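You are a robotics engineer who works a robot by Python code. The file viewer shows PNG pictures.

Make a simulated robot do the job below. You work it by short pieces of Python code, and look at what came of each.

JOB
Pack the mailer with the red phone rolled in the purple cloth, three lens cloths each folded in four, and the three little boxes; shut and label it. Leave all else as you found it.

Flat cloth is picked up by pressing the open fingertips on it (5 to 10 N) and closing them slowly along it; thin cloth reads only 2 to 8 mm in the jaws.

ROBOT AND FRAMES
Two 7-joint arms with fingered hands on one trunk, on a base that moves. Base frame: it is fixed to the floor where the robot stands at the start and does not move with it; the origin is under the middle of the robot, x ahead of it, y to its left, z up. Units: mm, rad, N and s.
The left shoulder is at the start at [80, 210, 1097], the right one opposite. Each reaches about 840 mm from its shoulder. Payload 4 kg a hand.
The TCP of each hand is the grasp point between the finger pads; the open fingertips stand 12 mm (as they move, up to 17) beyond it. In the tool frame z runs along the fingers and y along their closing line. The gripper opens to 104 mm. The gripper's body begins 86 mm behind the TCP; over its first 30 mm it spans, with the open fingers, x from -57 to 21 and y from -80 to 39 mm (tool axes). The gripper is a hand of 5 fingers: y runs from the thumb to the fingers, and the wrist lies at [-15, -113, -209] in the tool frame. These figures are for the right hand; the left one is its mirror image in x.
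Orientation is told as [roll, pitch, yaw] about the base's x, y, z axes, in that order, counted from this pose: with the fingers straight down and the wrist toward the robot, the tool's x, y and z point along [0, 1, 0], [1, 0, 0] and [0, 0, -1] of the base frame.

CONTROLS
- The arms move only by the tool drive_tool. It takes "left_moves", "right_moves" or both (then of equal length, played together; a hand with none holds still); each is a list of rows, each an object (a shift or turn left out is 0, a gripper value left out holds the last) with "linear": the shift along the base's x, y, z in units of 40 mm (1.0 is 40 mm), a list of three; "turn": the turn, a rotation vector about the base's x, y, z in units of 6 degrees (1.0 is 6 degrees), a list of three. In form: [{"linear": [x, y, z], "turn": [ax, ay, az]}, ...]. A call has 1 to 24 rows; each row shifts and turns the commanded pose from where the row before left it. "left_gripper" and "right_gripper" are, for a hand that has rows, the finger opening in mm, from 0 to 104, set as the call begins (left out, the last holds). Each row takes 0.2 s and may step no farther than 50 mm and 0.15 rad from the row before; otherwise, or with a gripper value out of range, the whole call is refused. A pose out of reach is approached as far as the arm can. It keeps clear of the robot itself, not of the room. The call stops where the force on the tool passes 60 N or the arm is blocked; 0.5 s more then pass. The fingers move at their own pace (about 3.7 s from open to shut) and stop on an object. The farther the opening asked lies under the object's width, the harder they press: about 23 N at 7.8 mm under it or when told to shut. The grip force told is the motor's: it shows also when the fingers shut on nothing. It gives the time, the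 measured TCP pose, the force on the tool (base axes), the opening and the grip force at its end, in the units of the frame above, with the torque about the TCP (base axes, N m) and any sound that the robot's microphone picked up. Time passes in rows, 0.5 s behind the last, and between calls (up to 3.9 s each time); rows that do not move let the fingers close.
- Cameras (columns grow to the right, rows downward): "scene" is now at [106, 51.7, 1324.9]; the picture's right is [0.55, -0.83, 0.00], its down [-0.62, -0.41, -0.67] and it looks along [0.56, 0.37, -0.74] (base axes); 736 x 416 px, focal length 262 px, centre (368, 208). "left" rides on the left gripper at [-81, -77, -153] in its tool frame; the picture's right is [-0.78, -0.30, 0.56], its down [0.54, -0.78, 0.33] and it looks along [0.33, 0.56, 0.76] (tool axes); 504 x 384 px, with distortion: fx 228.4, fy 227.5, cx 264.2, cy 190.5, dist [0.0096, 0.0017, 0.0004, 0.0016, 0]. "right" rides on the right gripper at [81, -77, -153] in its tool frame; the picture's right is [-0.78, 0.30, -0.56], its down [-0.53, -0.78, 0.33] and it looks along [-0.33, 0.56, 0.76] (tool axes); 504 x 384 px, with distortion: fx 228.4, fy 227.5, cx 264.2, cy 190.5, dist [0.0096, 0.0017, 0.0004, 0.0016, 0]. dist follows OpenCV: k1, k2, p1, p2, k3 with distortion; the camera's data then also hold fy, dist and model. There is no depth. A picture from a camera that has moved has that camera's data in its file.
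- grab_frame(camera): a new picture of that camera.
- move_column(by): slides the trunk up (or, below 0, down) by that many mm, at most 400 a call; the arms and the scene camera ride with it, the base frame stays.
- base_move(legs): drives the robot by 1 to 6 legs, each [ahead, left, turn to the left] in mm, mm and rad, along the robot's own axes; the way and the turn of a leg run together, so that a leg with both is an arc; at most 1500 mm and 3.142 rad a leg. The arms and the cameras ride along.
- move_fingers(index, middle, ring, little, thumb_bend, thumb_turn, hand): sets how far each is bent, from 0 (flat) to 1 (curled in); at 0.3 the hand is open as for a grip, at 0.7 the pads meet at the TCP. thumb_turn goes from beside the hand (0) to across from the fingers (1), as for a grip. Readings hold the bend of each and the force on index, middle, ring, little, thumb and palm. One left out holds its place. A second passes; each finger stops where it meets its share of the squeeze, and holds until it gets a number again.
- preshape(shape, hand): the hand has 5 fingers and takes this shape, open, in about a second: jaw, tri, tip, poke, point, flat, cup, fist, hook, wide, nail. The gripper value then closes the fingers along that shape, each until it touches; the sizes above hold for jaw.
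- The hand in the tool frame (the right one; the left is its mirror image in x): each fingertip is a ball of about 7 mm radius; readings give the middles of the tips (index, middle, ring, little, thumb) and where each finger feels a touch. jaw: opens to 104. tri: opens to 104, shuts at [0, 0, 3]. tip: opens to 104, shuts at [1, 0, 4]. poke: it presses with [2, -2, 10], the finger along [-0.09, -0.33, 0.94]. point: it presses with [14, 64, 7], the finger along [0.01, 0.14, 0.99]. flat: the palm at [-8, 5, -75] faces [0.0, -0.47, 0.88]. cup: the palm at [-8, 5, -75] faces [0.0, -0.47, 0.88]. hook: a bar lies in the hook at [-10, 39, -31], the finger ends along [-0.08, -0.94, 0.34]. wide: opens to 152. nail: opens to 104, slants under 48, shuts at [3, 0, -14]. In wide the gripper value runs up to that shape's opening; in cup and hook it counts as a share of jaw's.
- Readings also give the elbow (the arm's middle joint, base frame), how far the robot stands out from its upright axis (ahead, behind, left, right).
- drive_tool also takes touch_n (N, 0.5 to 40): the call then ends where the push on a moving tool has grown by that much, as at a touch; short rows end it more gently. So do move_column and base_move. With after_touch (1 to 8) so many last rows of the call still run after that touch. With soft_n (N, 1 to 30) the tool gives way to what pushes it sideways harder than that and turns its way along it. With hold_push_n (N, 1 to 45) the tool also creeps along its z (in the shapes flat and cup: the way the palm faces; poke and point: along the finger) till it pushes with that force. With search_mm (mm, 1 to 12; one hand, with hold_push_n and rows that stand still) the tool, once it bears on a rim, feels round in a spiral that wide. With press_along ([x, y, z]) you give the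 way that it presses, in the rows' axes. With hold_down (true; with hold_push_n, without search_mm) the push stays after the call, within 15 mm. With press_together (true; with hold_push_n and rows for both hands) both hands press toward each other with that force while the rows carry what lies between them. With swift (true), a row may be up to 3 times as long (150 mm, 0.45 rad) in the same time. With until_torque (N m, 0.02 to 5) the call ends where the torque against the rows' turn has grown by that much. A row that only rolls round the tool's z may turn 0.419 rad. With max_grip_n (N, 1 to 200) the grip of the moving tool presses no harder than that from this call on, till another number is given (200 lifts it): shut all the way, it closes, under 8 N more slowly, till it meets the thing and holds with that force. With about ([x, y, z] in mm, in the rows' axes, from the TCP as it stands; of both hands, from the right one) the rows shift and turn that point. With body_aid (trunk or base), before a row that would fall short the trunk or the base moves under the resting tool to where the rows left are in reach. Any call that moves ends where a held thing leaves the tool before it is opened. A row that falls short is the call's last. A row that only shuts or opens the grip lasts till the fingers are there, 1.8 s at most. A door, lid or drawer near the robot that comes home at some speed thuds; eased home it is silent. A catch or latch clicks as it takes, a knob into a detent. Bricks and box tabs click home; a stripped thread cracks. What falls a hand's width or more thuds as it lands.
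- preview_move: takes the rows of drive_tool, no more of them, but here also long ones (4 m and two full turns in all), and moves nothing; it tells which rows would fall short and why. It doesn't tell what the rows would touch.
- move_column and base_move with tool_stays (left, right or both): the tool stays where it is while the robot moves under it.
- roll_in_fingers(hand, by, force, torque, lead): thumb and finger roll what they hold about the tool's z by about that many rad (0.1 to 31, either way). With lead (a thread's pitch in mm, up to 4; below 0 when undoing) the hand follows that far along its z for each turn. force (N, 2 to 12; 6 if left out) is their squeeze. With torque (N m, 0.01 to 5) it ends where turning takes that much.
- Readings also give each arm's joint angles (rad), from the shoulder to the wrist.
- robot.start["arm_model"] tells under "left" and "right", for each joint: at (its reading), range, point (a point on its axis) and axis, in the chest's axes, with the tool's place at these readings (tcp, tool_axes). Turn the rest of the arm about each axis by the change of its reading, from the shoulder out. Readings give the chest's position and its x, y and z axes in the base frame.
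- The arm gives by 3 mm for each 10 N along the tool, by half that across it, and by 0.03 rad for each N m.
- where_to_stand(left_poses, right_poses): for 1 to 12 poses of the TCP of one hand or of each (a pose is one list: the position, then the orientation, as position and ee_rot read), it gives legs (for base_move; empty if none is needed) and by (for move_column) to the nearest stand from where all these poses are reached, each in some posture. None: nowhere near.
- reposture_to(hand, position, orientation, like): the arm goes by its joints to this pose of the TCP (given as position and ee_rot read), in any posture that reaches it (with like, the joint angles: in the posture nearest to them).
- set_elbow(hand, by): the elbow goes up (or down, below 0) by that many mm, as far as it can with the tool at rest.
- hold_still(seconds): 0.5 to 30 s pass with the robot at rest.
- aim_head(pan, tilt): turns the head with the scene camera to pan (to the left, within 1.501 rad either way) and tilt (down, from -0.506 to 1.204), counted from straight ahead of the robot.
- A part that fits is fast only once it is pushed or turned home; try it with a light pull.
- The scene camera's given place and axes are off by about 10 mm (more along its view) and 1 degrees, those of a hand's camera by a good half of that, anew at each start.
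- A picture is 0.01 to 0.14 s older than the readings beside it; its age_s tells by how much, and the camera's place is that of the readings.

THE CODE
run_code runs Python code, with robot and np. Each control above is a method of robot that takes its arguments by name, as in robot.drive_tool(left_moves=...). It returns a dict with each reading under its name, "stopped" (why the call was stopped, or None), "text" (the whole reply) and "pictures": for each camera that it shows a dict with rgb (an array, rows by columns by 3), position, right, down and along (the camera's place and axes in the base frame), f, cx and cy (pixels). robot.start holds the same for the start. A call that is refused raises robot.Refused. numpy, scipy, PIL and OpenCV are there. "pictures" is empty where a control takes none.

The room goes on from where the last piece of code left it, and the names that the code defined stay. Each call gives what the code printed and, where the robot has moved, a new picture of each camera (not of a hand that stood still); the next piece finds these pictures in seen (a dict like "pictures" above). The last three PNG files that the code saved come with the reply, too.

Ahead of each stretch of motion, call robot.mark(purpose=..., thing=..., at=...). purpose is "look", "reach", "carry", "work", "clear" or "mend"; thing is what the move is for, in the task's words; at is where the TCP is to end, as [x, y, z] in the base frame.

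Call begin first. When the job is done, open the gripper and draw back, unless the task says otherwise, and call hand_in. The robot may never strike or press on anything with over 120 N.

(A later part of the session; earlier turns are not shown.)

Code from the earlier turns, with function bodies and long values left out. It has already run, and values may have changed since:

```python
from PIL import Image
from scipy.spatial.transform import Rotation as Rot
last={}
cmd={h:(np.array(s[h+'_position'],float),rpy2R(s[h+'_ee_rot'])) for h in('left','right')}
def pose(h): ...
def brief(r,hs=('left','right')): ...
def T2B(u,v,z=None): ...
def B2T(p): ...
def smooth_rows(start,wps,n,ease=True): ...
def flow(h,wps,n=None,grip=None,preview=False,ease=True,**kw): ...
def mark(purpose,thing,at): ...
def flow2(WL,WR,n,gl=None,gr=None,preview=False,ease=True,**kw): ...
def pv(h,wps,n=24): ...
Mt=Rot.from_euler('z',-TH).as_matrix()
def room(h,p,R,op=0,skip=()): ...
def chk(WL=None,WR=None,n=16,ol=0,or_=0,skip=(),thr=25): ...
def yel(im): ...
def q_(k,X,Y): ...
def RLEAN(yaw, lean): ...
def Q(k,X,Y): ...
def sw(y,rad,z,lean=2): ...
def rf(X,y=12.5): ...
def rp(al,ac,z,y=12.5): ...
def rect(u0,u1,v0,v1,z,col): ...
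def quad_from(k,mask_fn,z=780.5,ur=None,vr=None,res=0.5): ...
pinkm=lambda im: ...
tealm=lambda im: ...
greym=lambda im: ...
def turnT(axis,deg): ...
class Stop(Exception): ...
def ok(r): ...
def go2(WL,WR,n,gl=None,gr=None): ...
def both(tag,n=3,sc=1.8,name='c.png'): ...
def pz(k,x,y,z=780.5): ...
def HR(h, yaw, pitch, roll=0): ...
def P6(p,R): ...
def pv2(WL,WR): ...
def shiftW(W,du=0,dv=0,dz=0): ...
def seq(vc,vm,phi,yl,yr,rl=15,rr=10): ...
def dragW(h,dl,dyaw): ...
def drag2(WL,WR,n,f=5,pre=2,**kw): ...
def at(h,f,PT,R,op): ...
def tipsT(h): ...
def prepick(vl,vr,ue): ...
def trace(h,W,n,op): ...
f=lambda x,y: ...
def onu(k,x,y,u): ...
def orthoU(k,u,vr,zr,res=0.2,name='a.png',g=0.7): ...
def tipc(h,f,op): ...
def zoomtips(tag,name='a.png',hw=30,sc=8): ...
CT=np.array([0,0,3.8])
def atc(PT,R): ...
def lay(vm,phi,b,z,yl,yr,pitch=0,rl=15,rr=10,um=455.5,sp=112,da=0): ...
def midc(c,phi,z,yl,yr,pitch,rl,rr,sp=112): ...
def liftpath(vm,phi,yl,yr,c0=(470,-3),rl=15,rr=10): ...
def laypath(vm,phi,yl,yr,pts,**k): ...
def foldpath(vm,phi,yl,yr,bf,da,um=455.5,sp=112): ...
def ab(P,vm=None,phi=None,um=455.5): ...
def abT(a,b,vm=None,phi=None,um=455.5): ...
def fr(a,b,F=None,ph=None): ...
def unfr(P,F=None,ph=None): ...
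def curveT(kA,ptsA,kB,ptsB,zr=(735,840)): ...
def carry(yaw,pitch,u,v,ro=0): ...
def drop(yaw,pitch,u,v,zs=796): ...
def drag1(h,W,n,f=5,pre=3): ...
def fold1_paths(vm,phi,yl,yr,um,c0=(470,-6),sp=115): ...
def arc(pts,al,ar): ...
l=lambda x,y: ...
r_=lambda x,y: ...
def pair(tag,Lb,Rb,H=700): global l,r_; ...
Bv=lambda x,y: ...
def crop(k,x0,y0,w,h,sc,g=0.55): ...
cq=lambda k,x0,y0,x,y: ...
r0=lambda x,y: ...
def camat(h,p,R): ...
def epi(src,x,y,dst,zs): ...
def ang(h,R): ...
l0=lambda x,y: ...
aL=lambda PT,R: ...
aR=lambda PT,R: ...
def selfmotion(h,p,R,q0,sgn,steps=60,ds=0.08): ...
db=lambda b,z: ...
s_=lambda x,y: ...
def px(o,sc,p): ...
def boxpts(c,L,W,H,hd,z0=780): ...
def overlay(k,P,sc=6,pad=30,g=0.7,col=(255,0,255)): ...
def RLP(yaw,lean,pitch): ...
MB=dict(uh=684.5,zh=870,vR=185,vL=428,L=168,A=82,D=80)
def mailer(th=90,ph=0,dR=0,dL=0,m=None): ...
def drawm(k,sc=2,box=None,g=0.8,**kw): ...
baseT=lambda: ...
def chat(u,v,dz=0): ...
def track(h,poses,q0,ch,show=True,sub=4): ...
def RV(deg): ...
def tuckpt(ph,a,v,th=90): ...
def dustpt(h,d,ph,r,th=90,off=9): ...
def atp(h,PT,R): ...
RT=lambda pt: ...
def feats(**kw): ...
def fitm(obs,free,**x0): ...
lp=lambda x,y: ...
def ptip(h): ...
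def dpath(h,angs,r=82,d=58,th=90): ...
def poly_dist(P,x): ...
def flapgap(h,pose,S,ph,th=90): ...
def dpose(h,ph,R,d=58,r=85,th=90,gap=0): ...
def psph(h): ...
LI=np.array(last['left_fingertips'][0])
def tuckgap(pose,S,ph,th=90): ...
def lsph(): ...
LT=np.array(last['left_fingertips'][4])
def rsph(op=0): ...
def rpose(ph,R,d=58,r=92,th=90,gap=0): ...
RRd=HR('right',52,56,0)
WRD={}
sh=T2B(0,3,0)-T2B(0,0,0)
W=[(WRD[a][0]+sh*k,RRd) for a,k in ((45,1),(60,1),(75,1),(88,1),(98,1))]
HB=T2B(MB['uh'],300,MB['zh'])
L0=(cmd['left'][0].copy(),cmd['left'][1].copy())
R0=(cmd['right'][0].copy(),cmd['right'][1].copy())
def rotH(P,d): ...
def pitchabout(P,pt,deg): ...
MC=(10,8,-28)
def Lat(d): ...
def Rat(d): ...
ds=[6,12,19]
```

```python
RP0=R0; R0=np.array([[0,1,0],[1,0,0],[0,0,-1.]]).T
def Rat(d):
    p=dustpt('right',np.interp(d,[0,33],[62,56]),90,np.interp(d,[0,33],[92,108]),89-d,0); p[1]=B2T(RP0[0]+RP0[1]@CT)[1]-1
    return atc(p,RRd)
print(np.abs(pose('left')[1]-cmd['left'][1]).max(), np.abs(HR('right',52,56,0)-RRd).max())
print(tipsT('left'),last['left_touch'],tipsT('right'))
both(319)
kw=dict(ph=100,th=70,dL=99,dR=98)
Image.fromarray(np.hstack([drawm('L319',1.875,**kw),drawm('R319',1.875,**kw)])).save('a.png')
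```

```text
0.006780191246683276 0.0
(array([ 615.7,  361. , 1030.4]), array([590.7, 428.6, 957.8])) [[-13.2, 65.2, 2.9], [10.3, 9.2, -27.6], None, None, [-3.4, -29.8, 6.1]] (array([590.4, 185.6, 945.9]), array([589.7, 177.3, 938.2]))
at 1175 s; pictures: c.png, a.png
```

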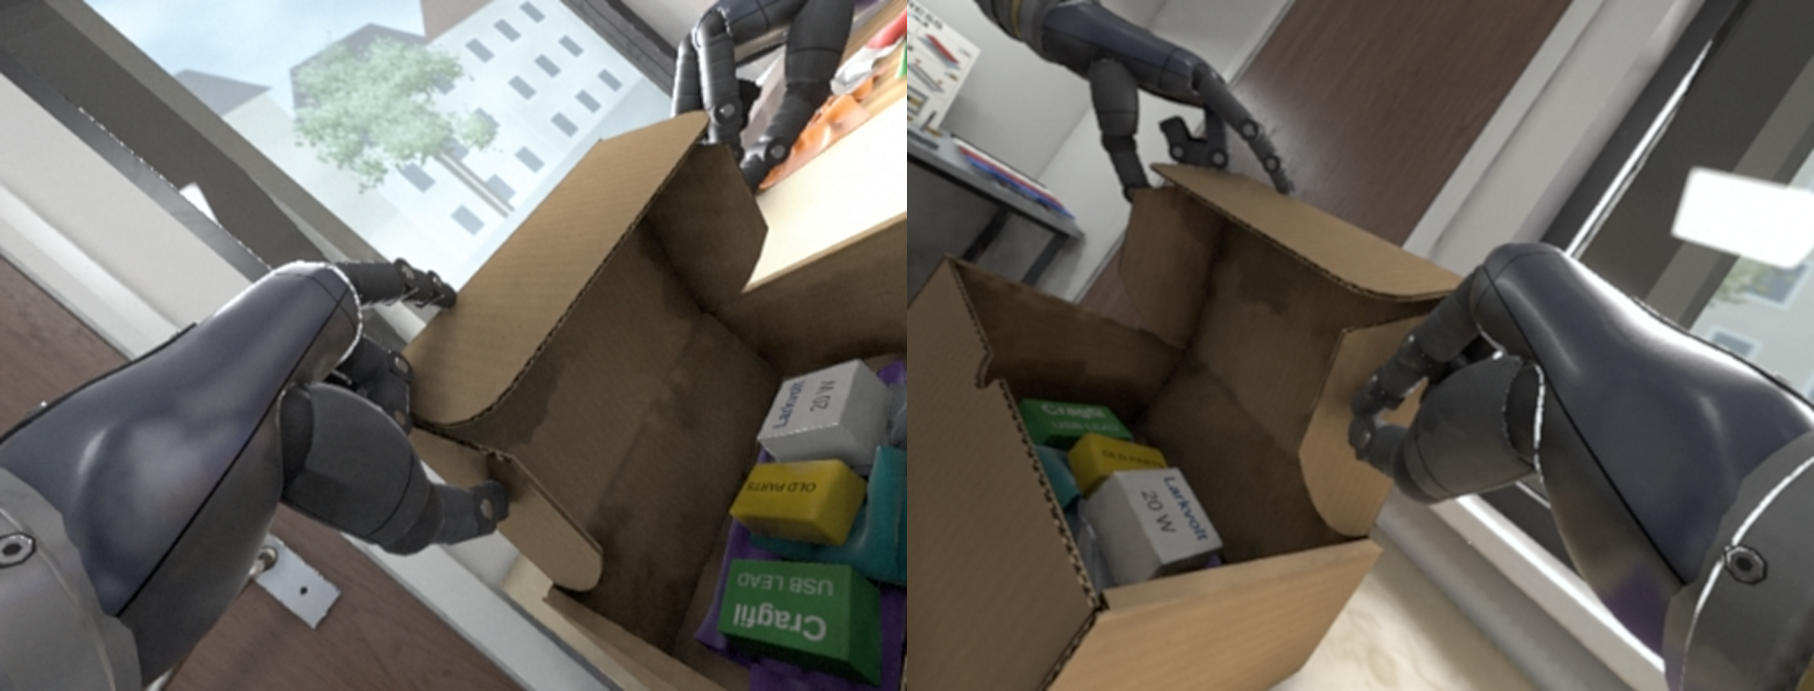

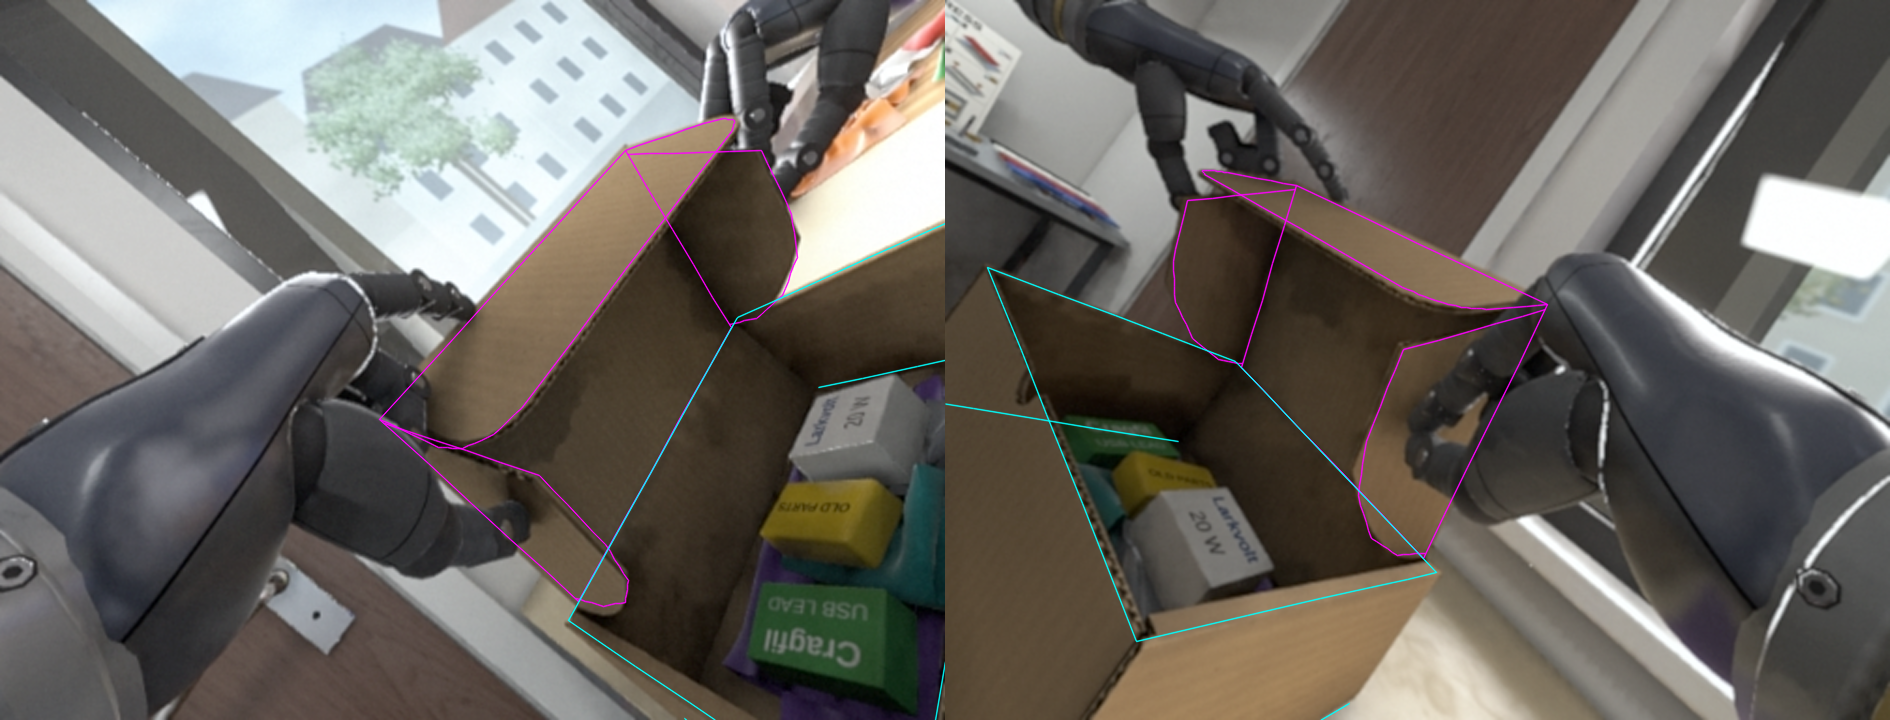

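```python
ds=[25,31,37]
r=flow2([Lat(d) for d in ds],[Rat(d) for d in ds],6); print(tipsT('left'),last['left_touch'],tipsT('right'))
both(320)
kw=dict(ph=100,th=52,dL=99,dR=98)
Image.fromarray(np.hstack([drawm('L320',1.875,**kw),drawm('R320',1.875,**kw)])).save('a.png')
```

```text
t 1176.5 stopped: None
left pos [524.4, 467.2, 953.0] rot [0.831, -0.96, -1.293] F [-2.2, 1.3, 5.2] T [-0.09, -0.09, -0.08] open 86.7 grip 2.9 ff [1.3, 4.1, 0.0, 0.0, 1.0, 0.0] elb [46.0, 588.0, 1032.0]
right pos [547.9, 241.7, 923.7] rot [-0.002, -0.977, 1.023] F [0.6, -2.7, 0.5] T [-0.39, 0.1, 0.48] open 0.0 grip 2.8 ff [0.1, 0.0, 0.0, 0.0, 0.1, 0.0] elb [158.0, -30.0, 1040.0]
  > left joints allow a turn about the tool's z of: [3.665, -1.222]
  > right joints allow a turn about the tool's z of: [4.014, -2.094]
   left T: [572.5 406.8 953. ] q [-0.531, -0.482, 0.478, 1.644, 2.367, -0.908, -2.649]
   right T: [571.1 180.1 923.7] q [-1.049, -0.545, 0.878, 1.527, -0.747, 0.92, 1.044]
(array([ 569.9,  359.9, 1000.5]), array([571.9, 426. , 923.6])) [[-12.5, 62.5, 3.6], [11.4, 6.8, -27.7], None, None, [-3.3, -30.2, 6.7]] (array([569.4, 185. , 921.6]), array([568.7, 176.7, 913.9]))
at 1176 s; pictures: scene, right, left, c.png, a.png
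```

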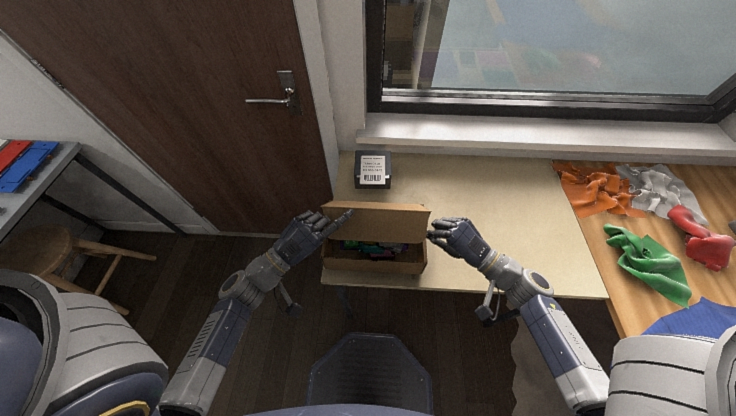

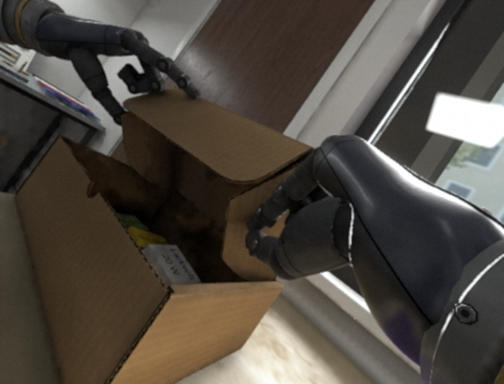

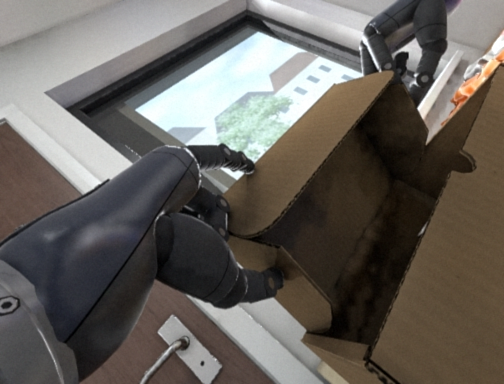

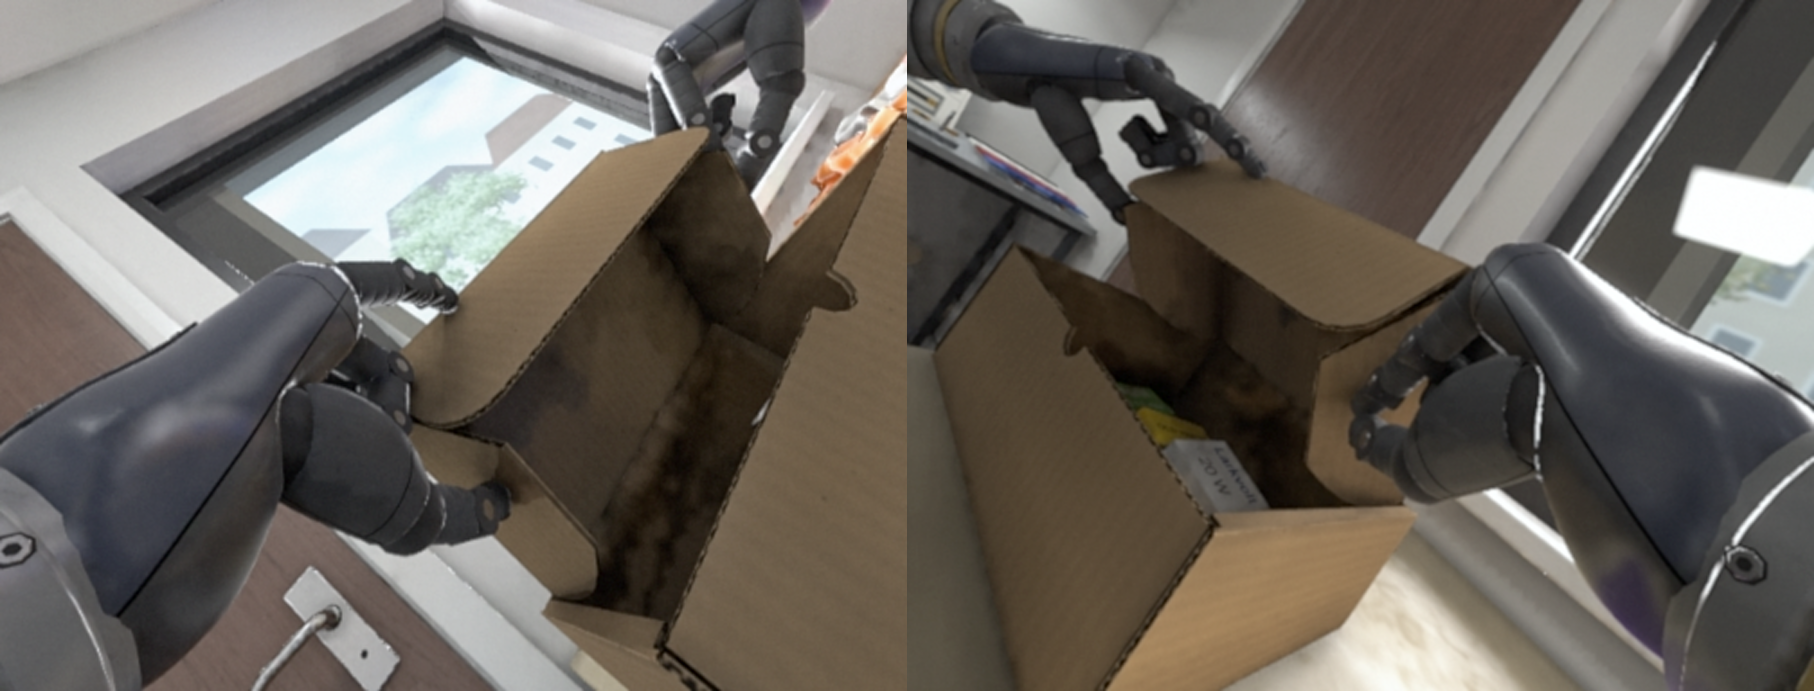

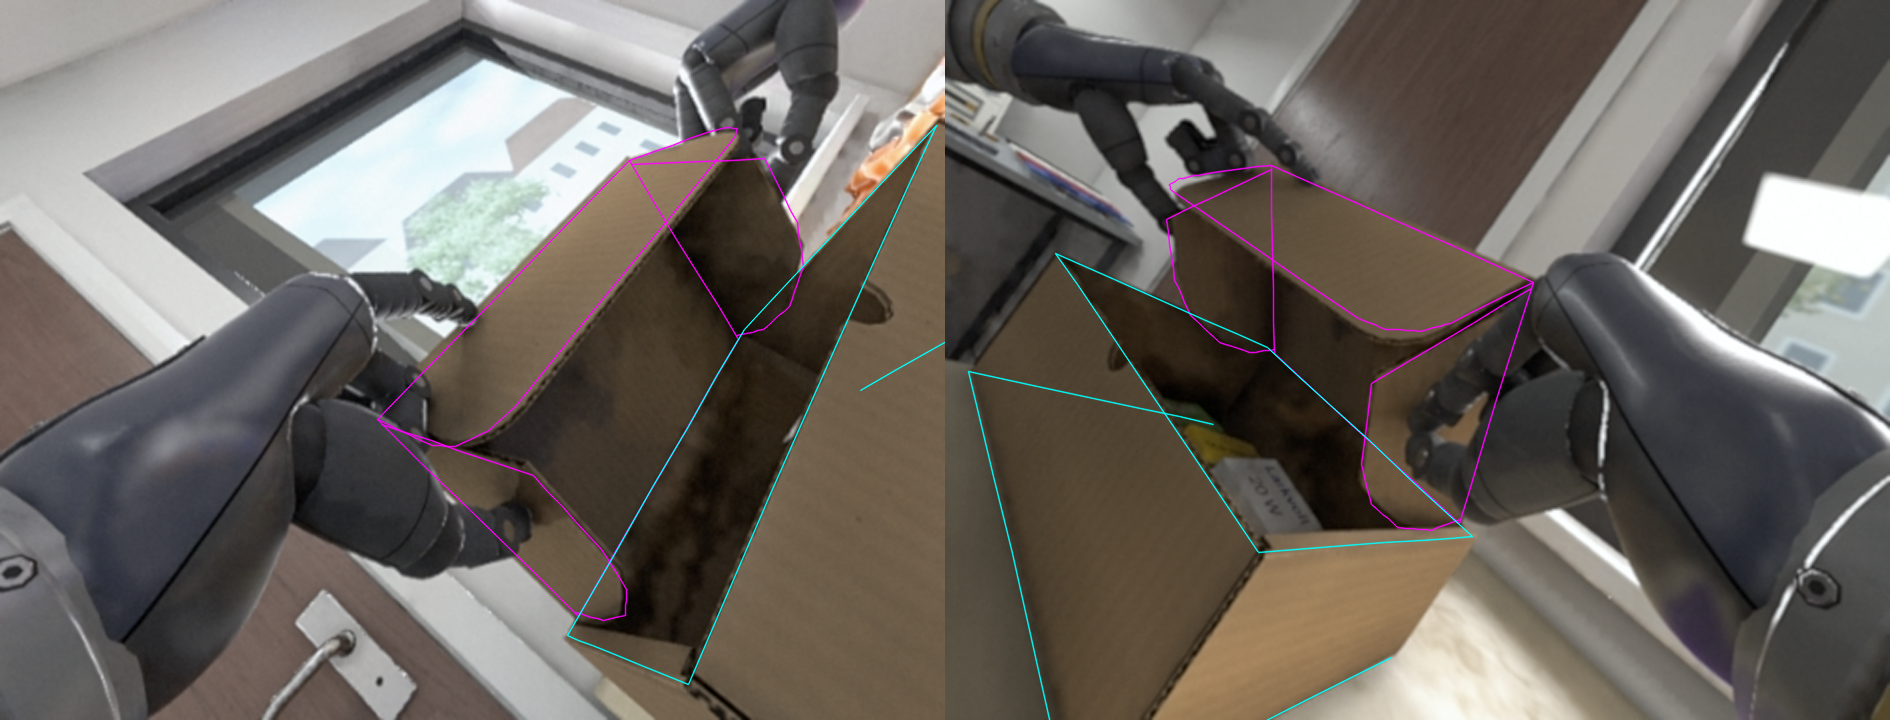

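```python
ds=[41,45]
if flow2([Lat(d) for d in ds],[Rat(d) for d in ds],3,preview=True):
    r=flow2([Lat(d) for d in ds],[Rat(d) for d in ds],3); print(tipsT('left'),last['left_touch'],tipsT('right'),last['right_fingertips'])
both(321)
kw=dict(ph=104,th=44,dL=100,dR=98)
Image.fromarray(np.hstack([drawm('L321',1.875,**kw),drawm('R321',1.875,**kw)])).save('a.png')
```

```text
max step 6 mm 0.047 rad: every row is in reach
t 1177.6 stopped: None
left pos [515.0, 466.2, 934.9] rot [1.075, -0.969, -1.496] F [-1.2, 1.3, 3.7] T [0.05, 0.05, 0.08] open 85.8 grip 2.7 ff [0.4, 3.5, 0.0, 0.1, 0.8, 0.0] elb [55.0, 561.0, 1024.0]
right pos [542.6, 241.3, 907.2] rot [-0.002, -0.977, 1.021] F [-1.3, -3.0, 2.8] T [-0.81, 0.2, 0.15] open 0.0 grip 3.1 ff [0.0, 0.1, 0.0, 0.0, 0.0, 0.0] elb [156.0, -25.0, 1038.0]
  > left joints allow a turn about the tool's z of: [1.047, -1.222]
  > right joints allow a turn about the tool's z of: [4.014, -3.665]
   left T: [563.  406.9 934.9] q [-0.361, -0.419, 0.391, 1.484, 2.375, -1.129, -2.84]
   right T: [565.8 180.3 907.2] q [-1.025, -0.529, 0.85, 1.475, -0.737, 0.951, 0.991]
(array([554. , 361.3, 980.7]), array([566.6, 426.1, 905.7])) [[-12.8, 60.5, 5.3], [10.1, 4.9, -29.1], None, None, [-3.2, -30.7, 6.9]] (array([564.1, 185.1, 905.1]), array([563.4, 176.8, 897.4])) [[4.3, -0.2, 3.5], [-7.8, -3.4, -52.8], [-24.5, -6.1, -61.3], [-35.5, -8.0, -65.5], [-0.2, -10.5, 2.0]]
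at 1178 s; pictures: scene, right, left, c.png, a.png
```

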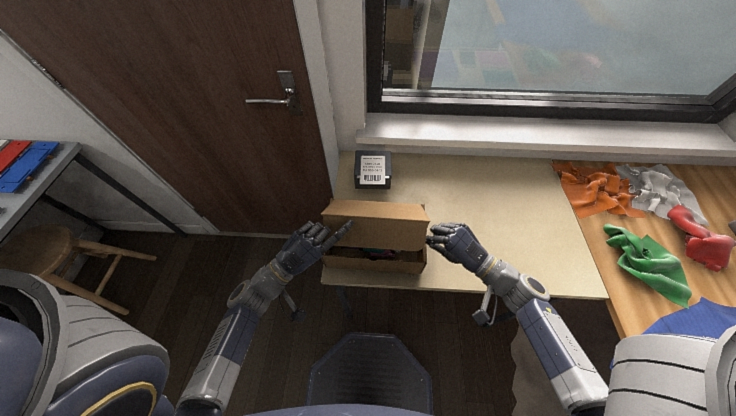

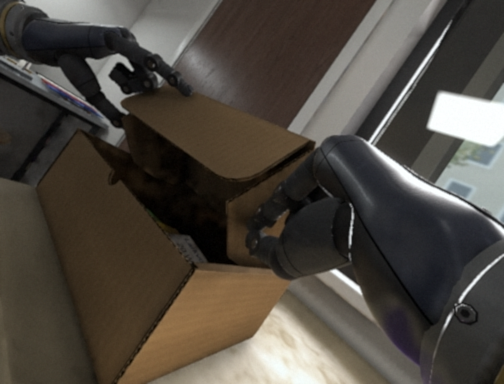

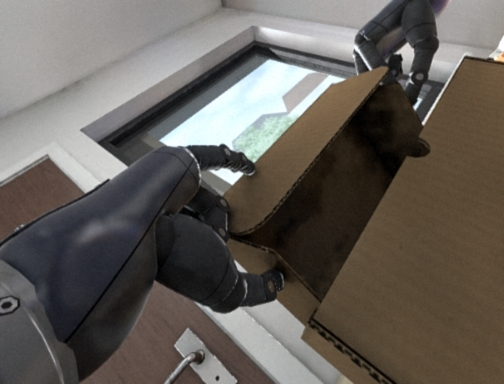

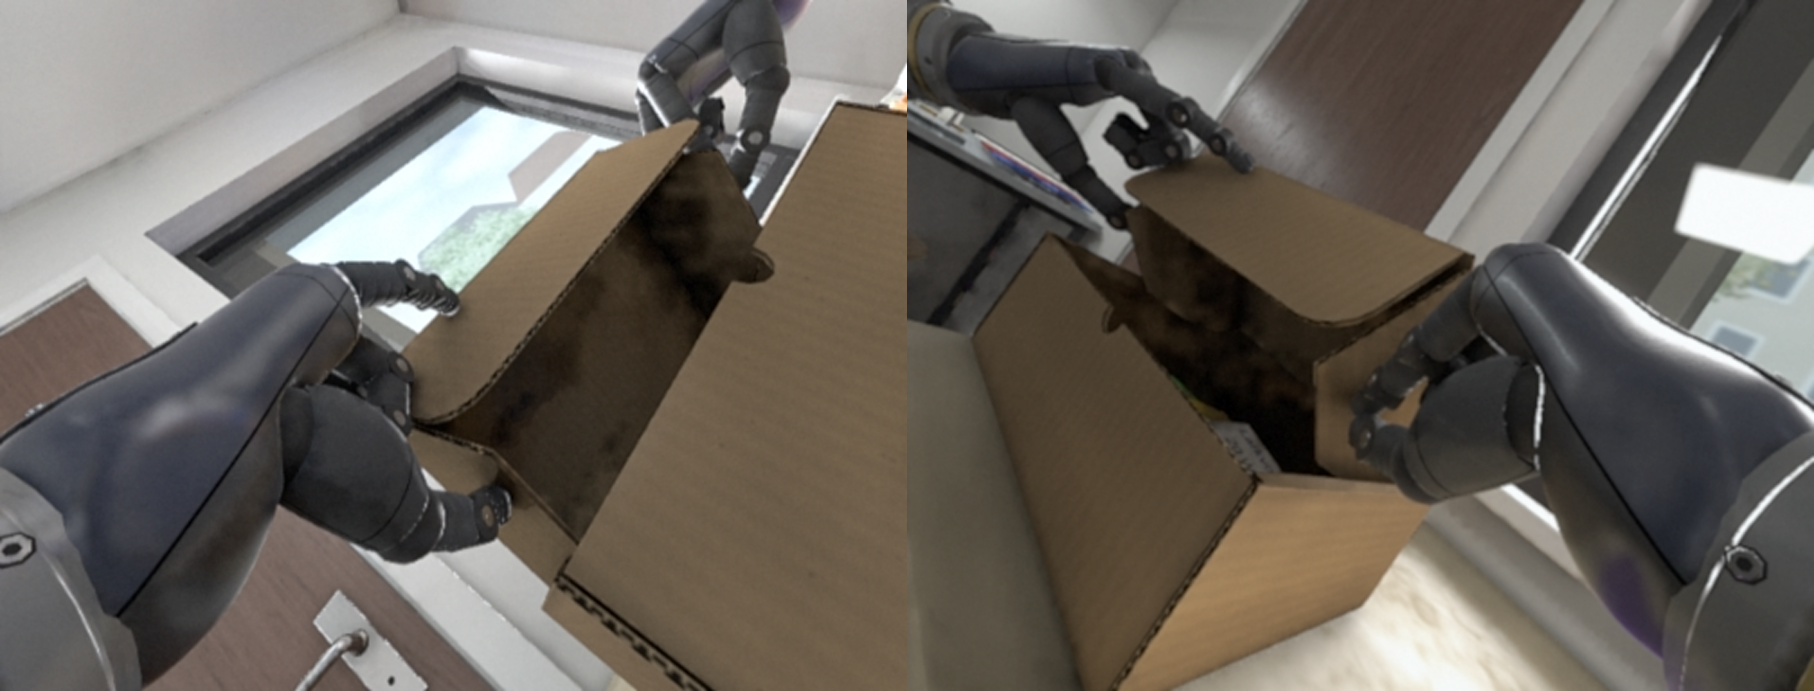

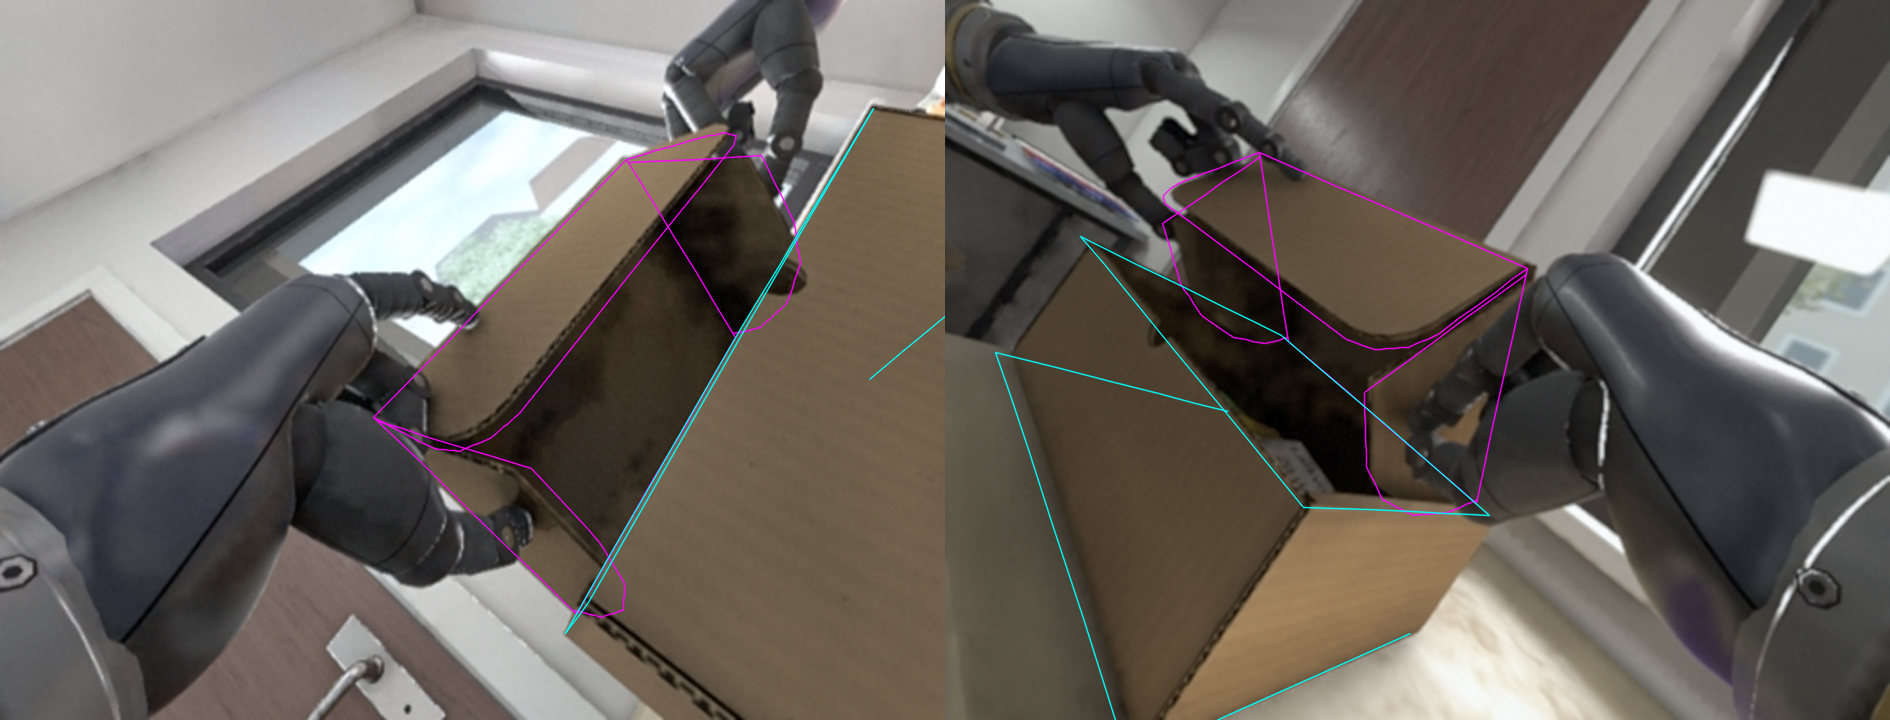

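```python
_mailer0=mailer
def boxT(P,du=0,dv=0,psi=0):
    c=np.array([598,306.5,0]); Rz=Rot.from_euler('z',psi,degrees=True).as_matrix(); return (np.array(P,float)-c)@Rz.T+c+[du,dv,0]
def mailer(th=90,ph=0,dR=0,dL=0,du=0,dv=0,psi=0):
    return {k:boxT(v,du,dv,psi) for k,v in _mailer0(th,ph,dR,dL).items()}
def feats(**kw):
    m=mailer(**kw); return dict(cR=m['lid'][1],cL=m['lid'][2],dR=m['dR'][5],dL=m['dL'][5],tR=(m['tuck'][2]+m['tuck'][3])/2,tL=(m['tuck'][6]+m['tuck'][7])/2,
      BR=m['rim'][0],FR=m['rim'][1],FL=m['rim'][2],BL=m['rim'][3],bBR=m['base'][0],bFR=m['base'][1],bFL=m['base'][2],bBL=m['base'][3])
Image.fromarray(np.hstack([drawm('S321',6,(305,185,455,300),ph=100,th=44,dL=100,dR=98),drawm('S318',6,(305,185,455,300),ph=100,th=89,dL=100,dR=98)])).save('a.png')
fr=lambda x,y:f(x-907,y)
for k,o in (('320',[('R320','FL',fr(1017,246)),('R320','FR',fr(1214,527)),('R320','bFL',fr(936,348)),('R320','bBR',fr(1340,628)),('R320','cR',fr(1474,268)),('R320','tL',fr(1130,187)),('R320','tR',fr(1342,329)),('L320','FL',f(660,655)),('L320','cR',f(605,152)),('L320','tR',f(707,130))]),
            ('321',[('R321','FL',fr(1050,236)),('R321','FR',fr(1256,483)),('R321','bFL',fr(975,340)),('R321','bBR',fr(1362,605)),('R321','cR',fr(1470,256)),('R321','tL',fr(1127,188)),('R321','tR',fr(1342,325)),('L321','FR',f(835,101)),('L321','FL',f(556,590)),('L321','cR',f(596,152)),('L321','tR',f(697,122))])):
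    st=fitm(o,['th','ph','du','dv','psi'],th=48,ph=102,dR=98,dL=100,du=0,dv=0,psi=0)
```

```text
{'th': np.float64(51.3), 'ph': np.float64(103.4), 'du': np.float64(1.9), 'dv': np.float64(-0.4), 'psi': np.float64(-0.2)} res [0.1 0.9 1.7 1.4 1.4 5.  1.5 1.5 2.2 2.6 0.4 1.8 1.6 0.6 2.  0.1 0.4 1.2 0.1 0.8]
{'th': np.float64(44.5), 'ph': np.float64(100.7), 'du': np.float64(5.2), 'dv': np.float64(-1.1), 'psi': np.float64(-1.7)} res [1.1 1.2 2.8 0.4 1.1 0.8 2.  3.5 0.7 1.1 1.9 2.1 2.8 0.3 0.6 3.5 2.1 2.4 1.8 1.8 1.3 2.3]
at 1178 s; pictures: a.png
```

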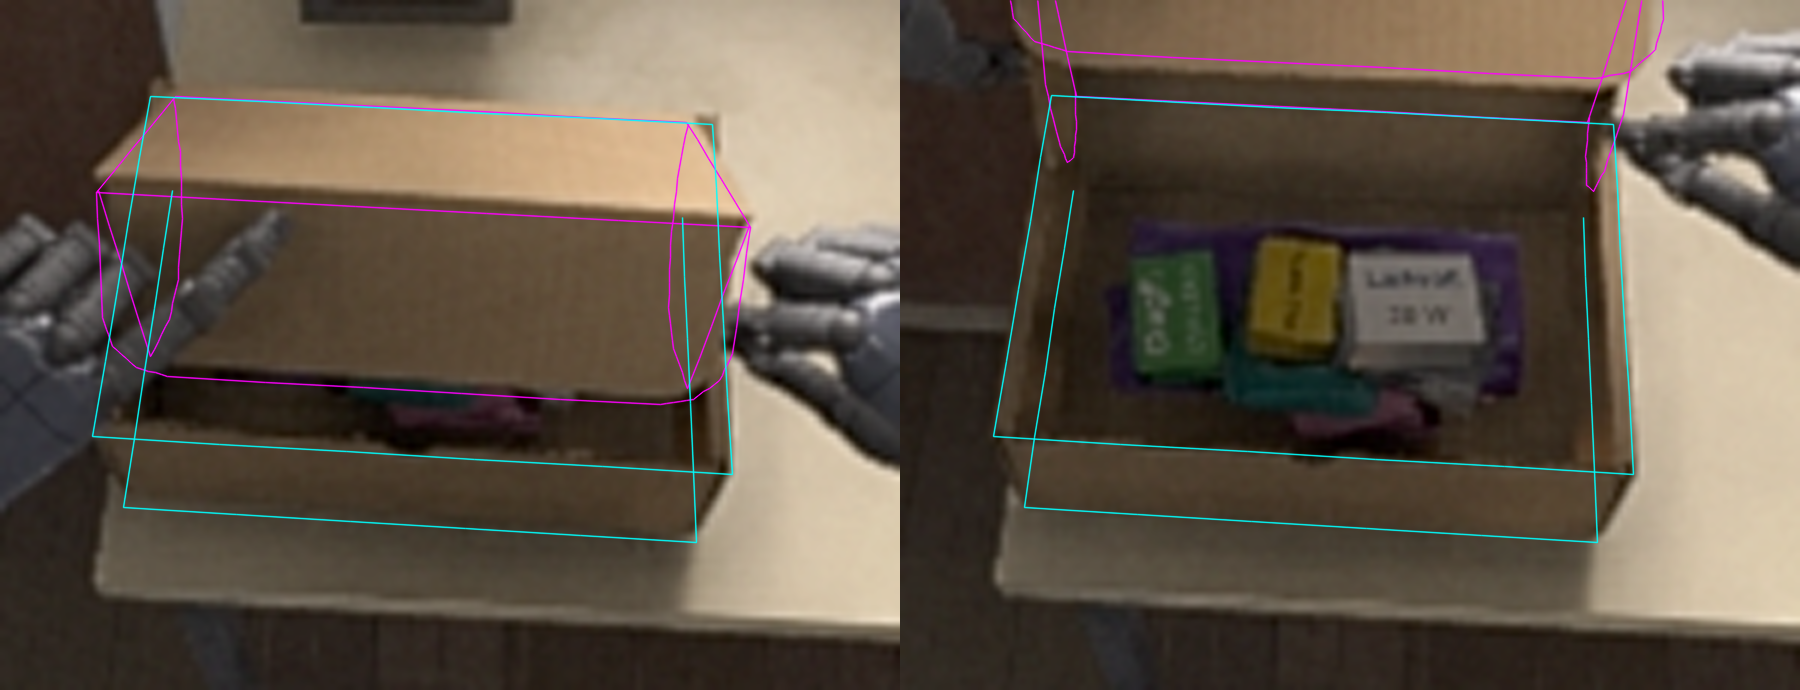

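```python
BP=dict(du=5,dv=-1,psi=-1.7)
RI=np.array([4.3,-0.2,3.5]); RTH=np.array([-0.2,-10.5,2.0])
def tuckout(ph,a,v,th,off):
    p=tuckpt(ph,a,v,th); n=(tuckpt(ph-1,1,v,th)-tuckpt(ph,1,v,th)); n/=np.linalg.norm(n); return boxT(p+n*off,**BP)
def lidout(r,v,th,off):
    t=np.radians(th); return boxT(np.array([MB['uh']-r*np.cos(t)+off*np.sin(t),v,MB['zh']+r*np.sin(t)+off*np.cos(t)]),**BP)
RRt=HR('right',32,58,0)
def ri(PT,R=None): R=RRt if R is None else R; return (T2B(*PT)-R@RI,R)
tg=tuckout(103,52,290,44.5,9.5); print(tg, tg+Mt@RRt@(RTH-RI))
W=[ri((548,172,912),HR('right',50,56,0)),ri((497,200,935),HR('right',42,57,0)),ri(tuckout(103,52,280,44.5,32)),ri(tg)]
g=flow('right',W,10,preview=True); chk(None,W,10,85,0,skip=('lid','dustL','dustR'))
def unbox(P):
    c=np.array([598,306.5,0]); Rz=Rot.from_euler('z',-BP['psi'],degrees=True).as_matrix(); Rb=Mt.T@Rz@Mt
    return (T2B(*((P[0]@Mt.T-c-[BP['du'],BP['dv'],0])@Rz.T+c)),Rb@P[1])
PP=smooth_rows(cmd['right'],W,10)[2]; S=rsph(); S[:2,1]-=5
print([int(np.abs(tuckgap(unbox(x),S,101,44.5)).min()) for x in PP]); print([B2T(x[0]).round().tolist() for x in PP])
```

```text
[534.  291.  948.4] [530.7 283.7 940.5]
10 rows, max step 28 mm 0.051 rad: every row is in reach
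hand-hand min (64, 6, 6) row 10 | tcp dist [229, 240, 226, 189, 145, 127]
   left {'leftw': ((8, 5), 0)}
   right {'rightw': ((19, 4), 0)}
[2, 2, 3, 6, 17, 19, 20, 21, 18, 6, 2]
[[566.0, 181.0, 907.0], [558.0, 171.0, 910.0], [540.0, 169.0, 918.0], [515.0, 179.0, 927.0], [499.0, 192.0, 935.0], [499.0, 206.0, 943.0], [503.0, 230.0, 952.0], [508.0, 255.0, 959.0], [514.0, 275.0, 962.0], [525.0, 283.0, 957.0], [534.0, 286.0, 950.0]]
at 1178 s; pictures: scene
```

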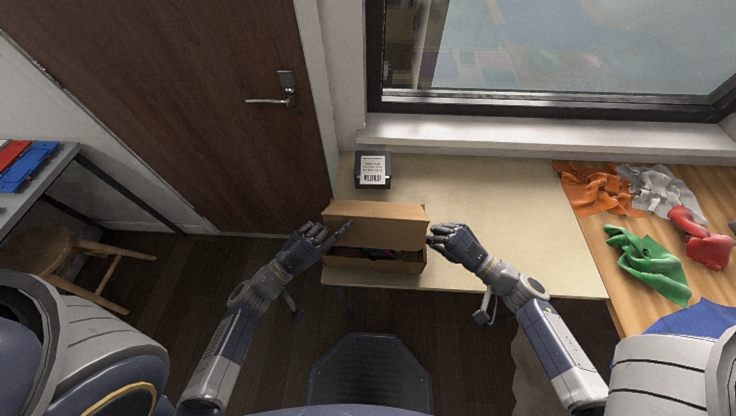

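```python
W=[ri((548,163,910),HR('right',50,56,0)),ri((495,186,930),HR('right',42,57,0)),ri(tuckout(103,52,275,44.5,34)),ri(tg)]
mark('reach','mailer tuck flap',W[-1][0])
r=flow('right',W,10); brief(r,('left',)); print(tipsT('right'),last['right_touch'])
both(322)
kw=dict(ph=103,th=44.5,dL=100,dR=90,**BP)
Image.fromarray(np.hstack([drawm('L322',1.875,**kw),drawm('R322',1.875,**kw)])).save('a.png')
```

```text
t 1180.5 stopped: stopped in row 10 (left hand): the held thing left the tool; the commanded pose is now the measured one
right pos [498.1, 341.8, 951.6] rot [0.002, -1.016, 0.67] F [-2.7, -1.5, 5.1] T [-0.64, 0.31, 0.22] open 0.0 grip 2.9 ff [0.0, 0.1, 0.0, 0.0, 0.0, 0.0] elb [63.0, 57.0, 1054.0]
  > right joints allow a turn about the tool's z of: [0.698, -2.793]
  > stopped in row 10 (left hand): the held thing left the tool; the commanded pose is now the measured one
   T: [532.6 285.1 951.6] q [-0.201, -0.599, -0.138, 1.799, -0.541, 0.503, 0.429]
t 1180.5 stopped: stopped in row 10 (left hand): the held thing left the tool; the commanded pose is now the measured one
left pos [515.7, 466.7, 933.5] rot [1.07, -0.965, -1.492] F [0.7, 0.7, 0.5] T [0.07, 0.0, -0.02] open 86.8 grip 0.2 ff [0.0, 0.0, 0.0, 0.0, 0.7, 0.1] elb [56.0, 561.0, 1024.0]
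  > right joints allow a turn about the tool's z of: [0.698, -2.793]
  > stopped in row 10 (left hand): the held thing left the tool; the commanded pose is now the measured one
(array([533.2, 289.7, 950.8]), array([530.4, 282.9, 943.6])) [[12.5, 16.2, -33.0], None, None, None, None]
at 1180 s; pictures: scene, right, c.png, a.png
```

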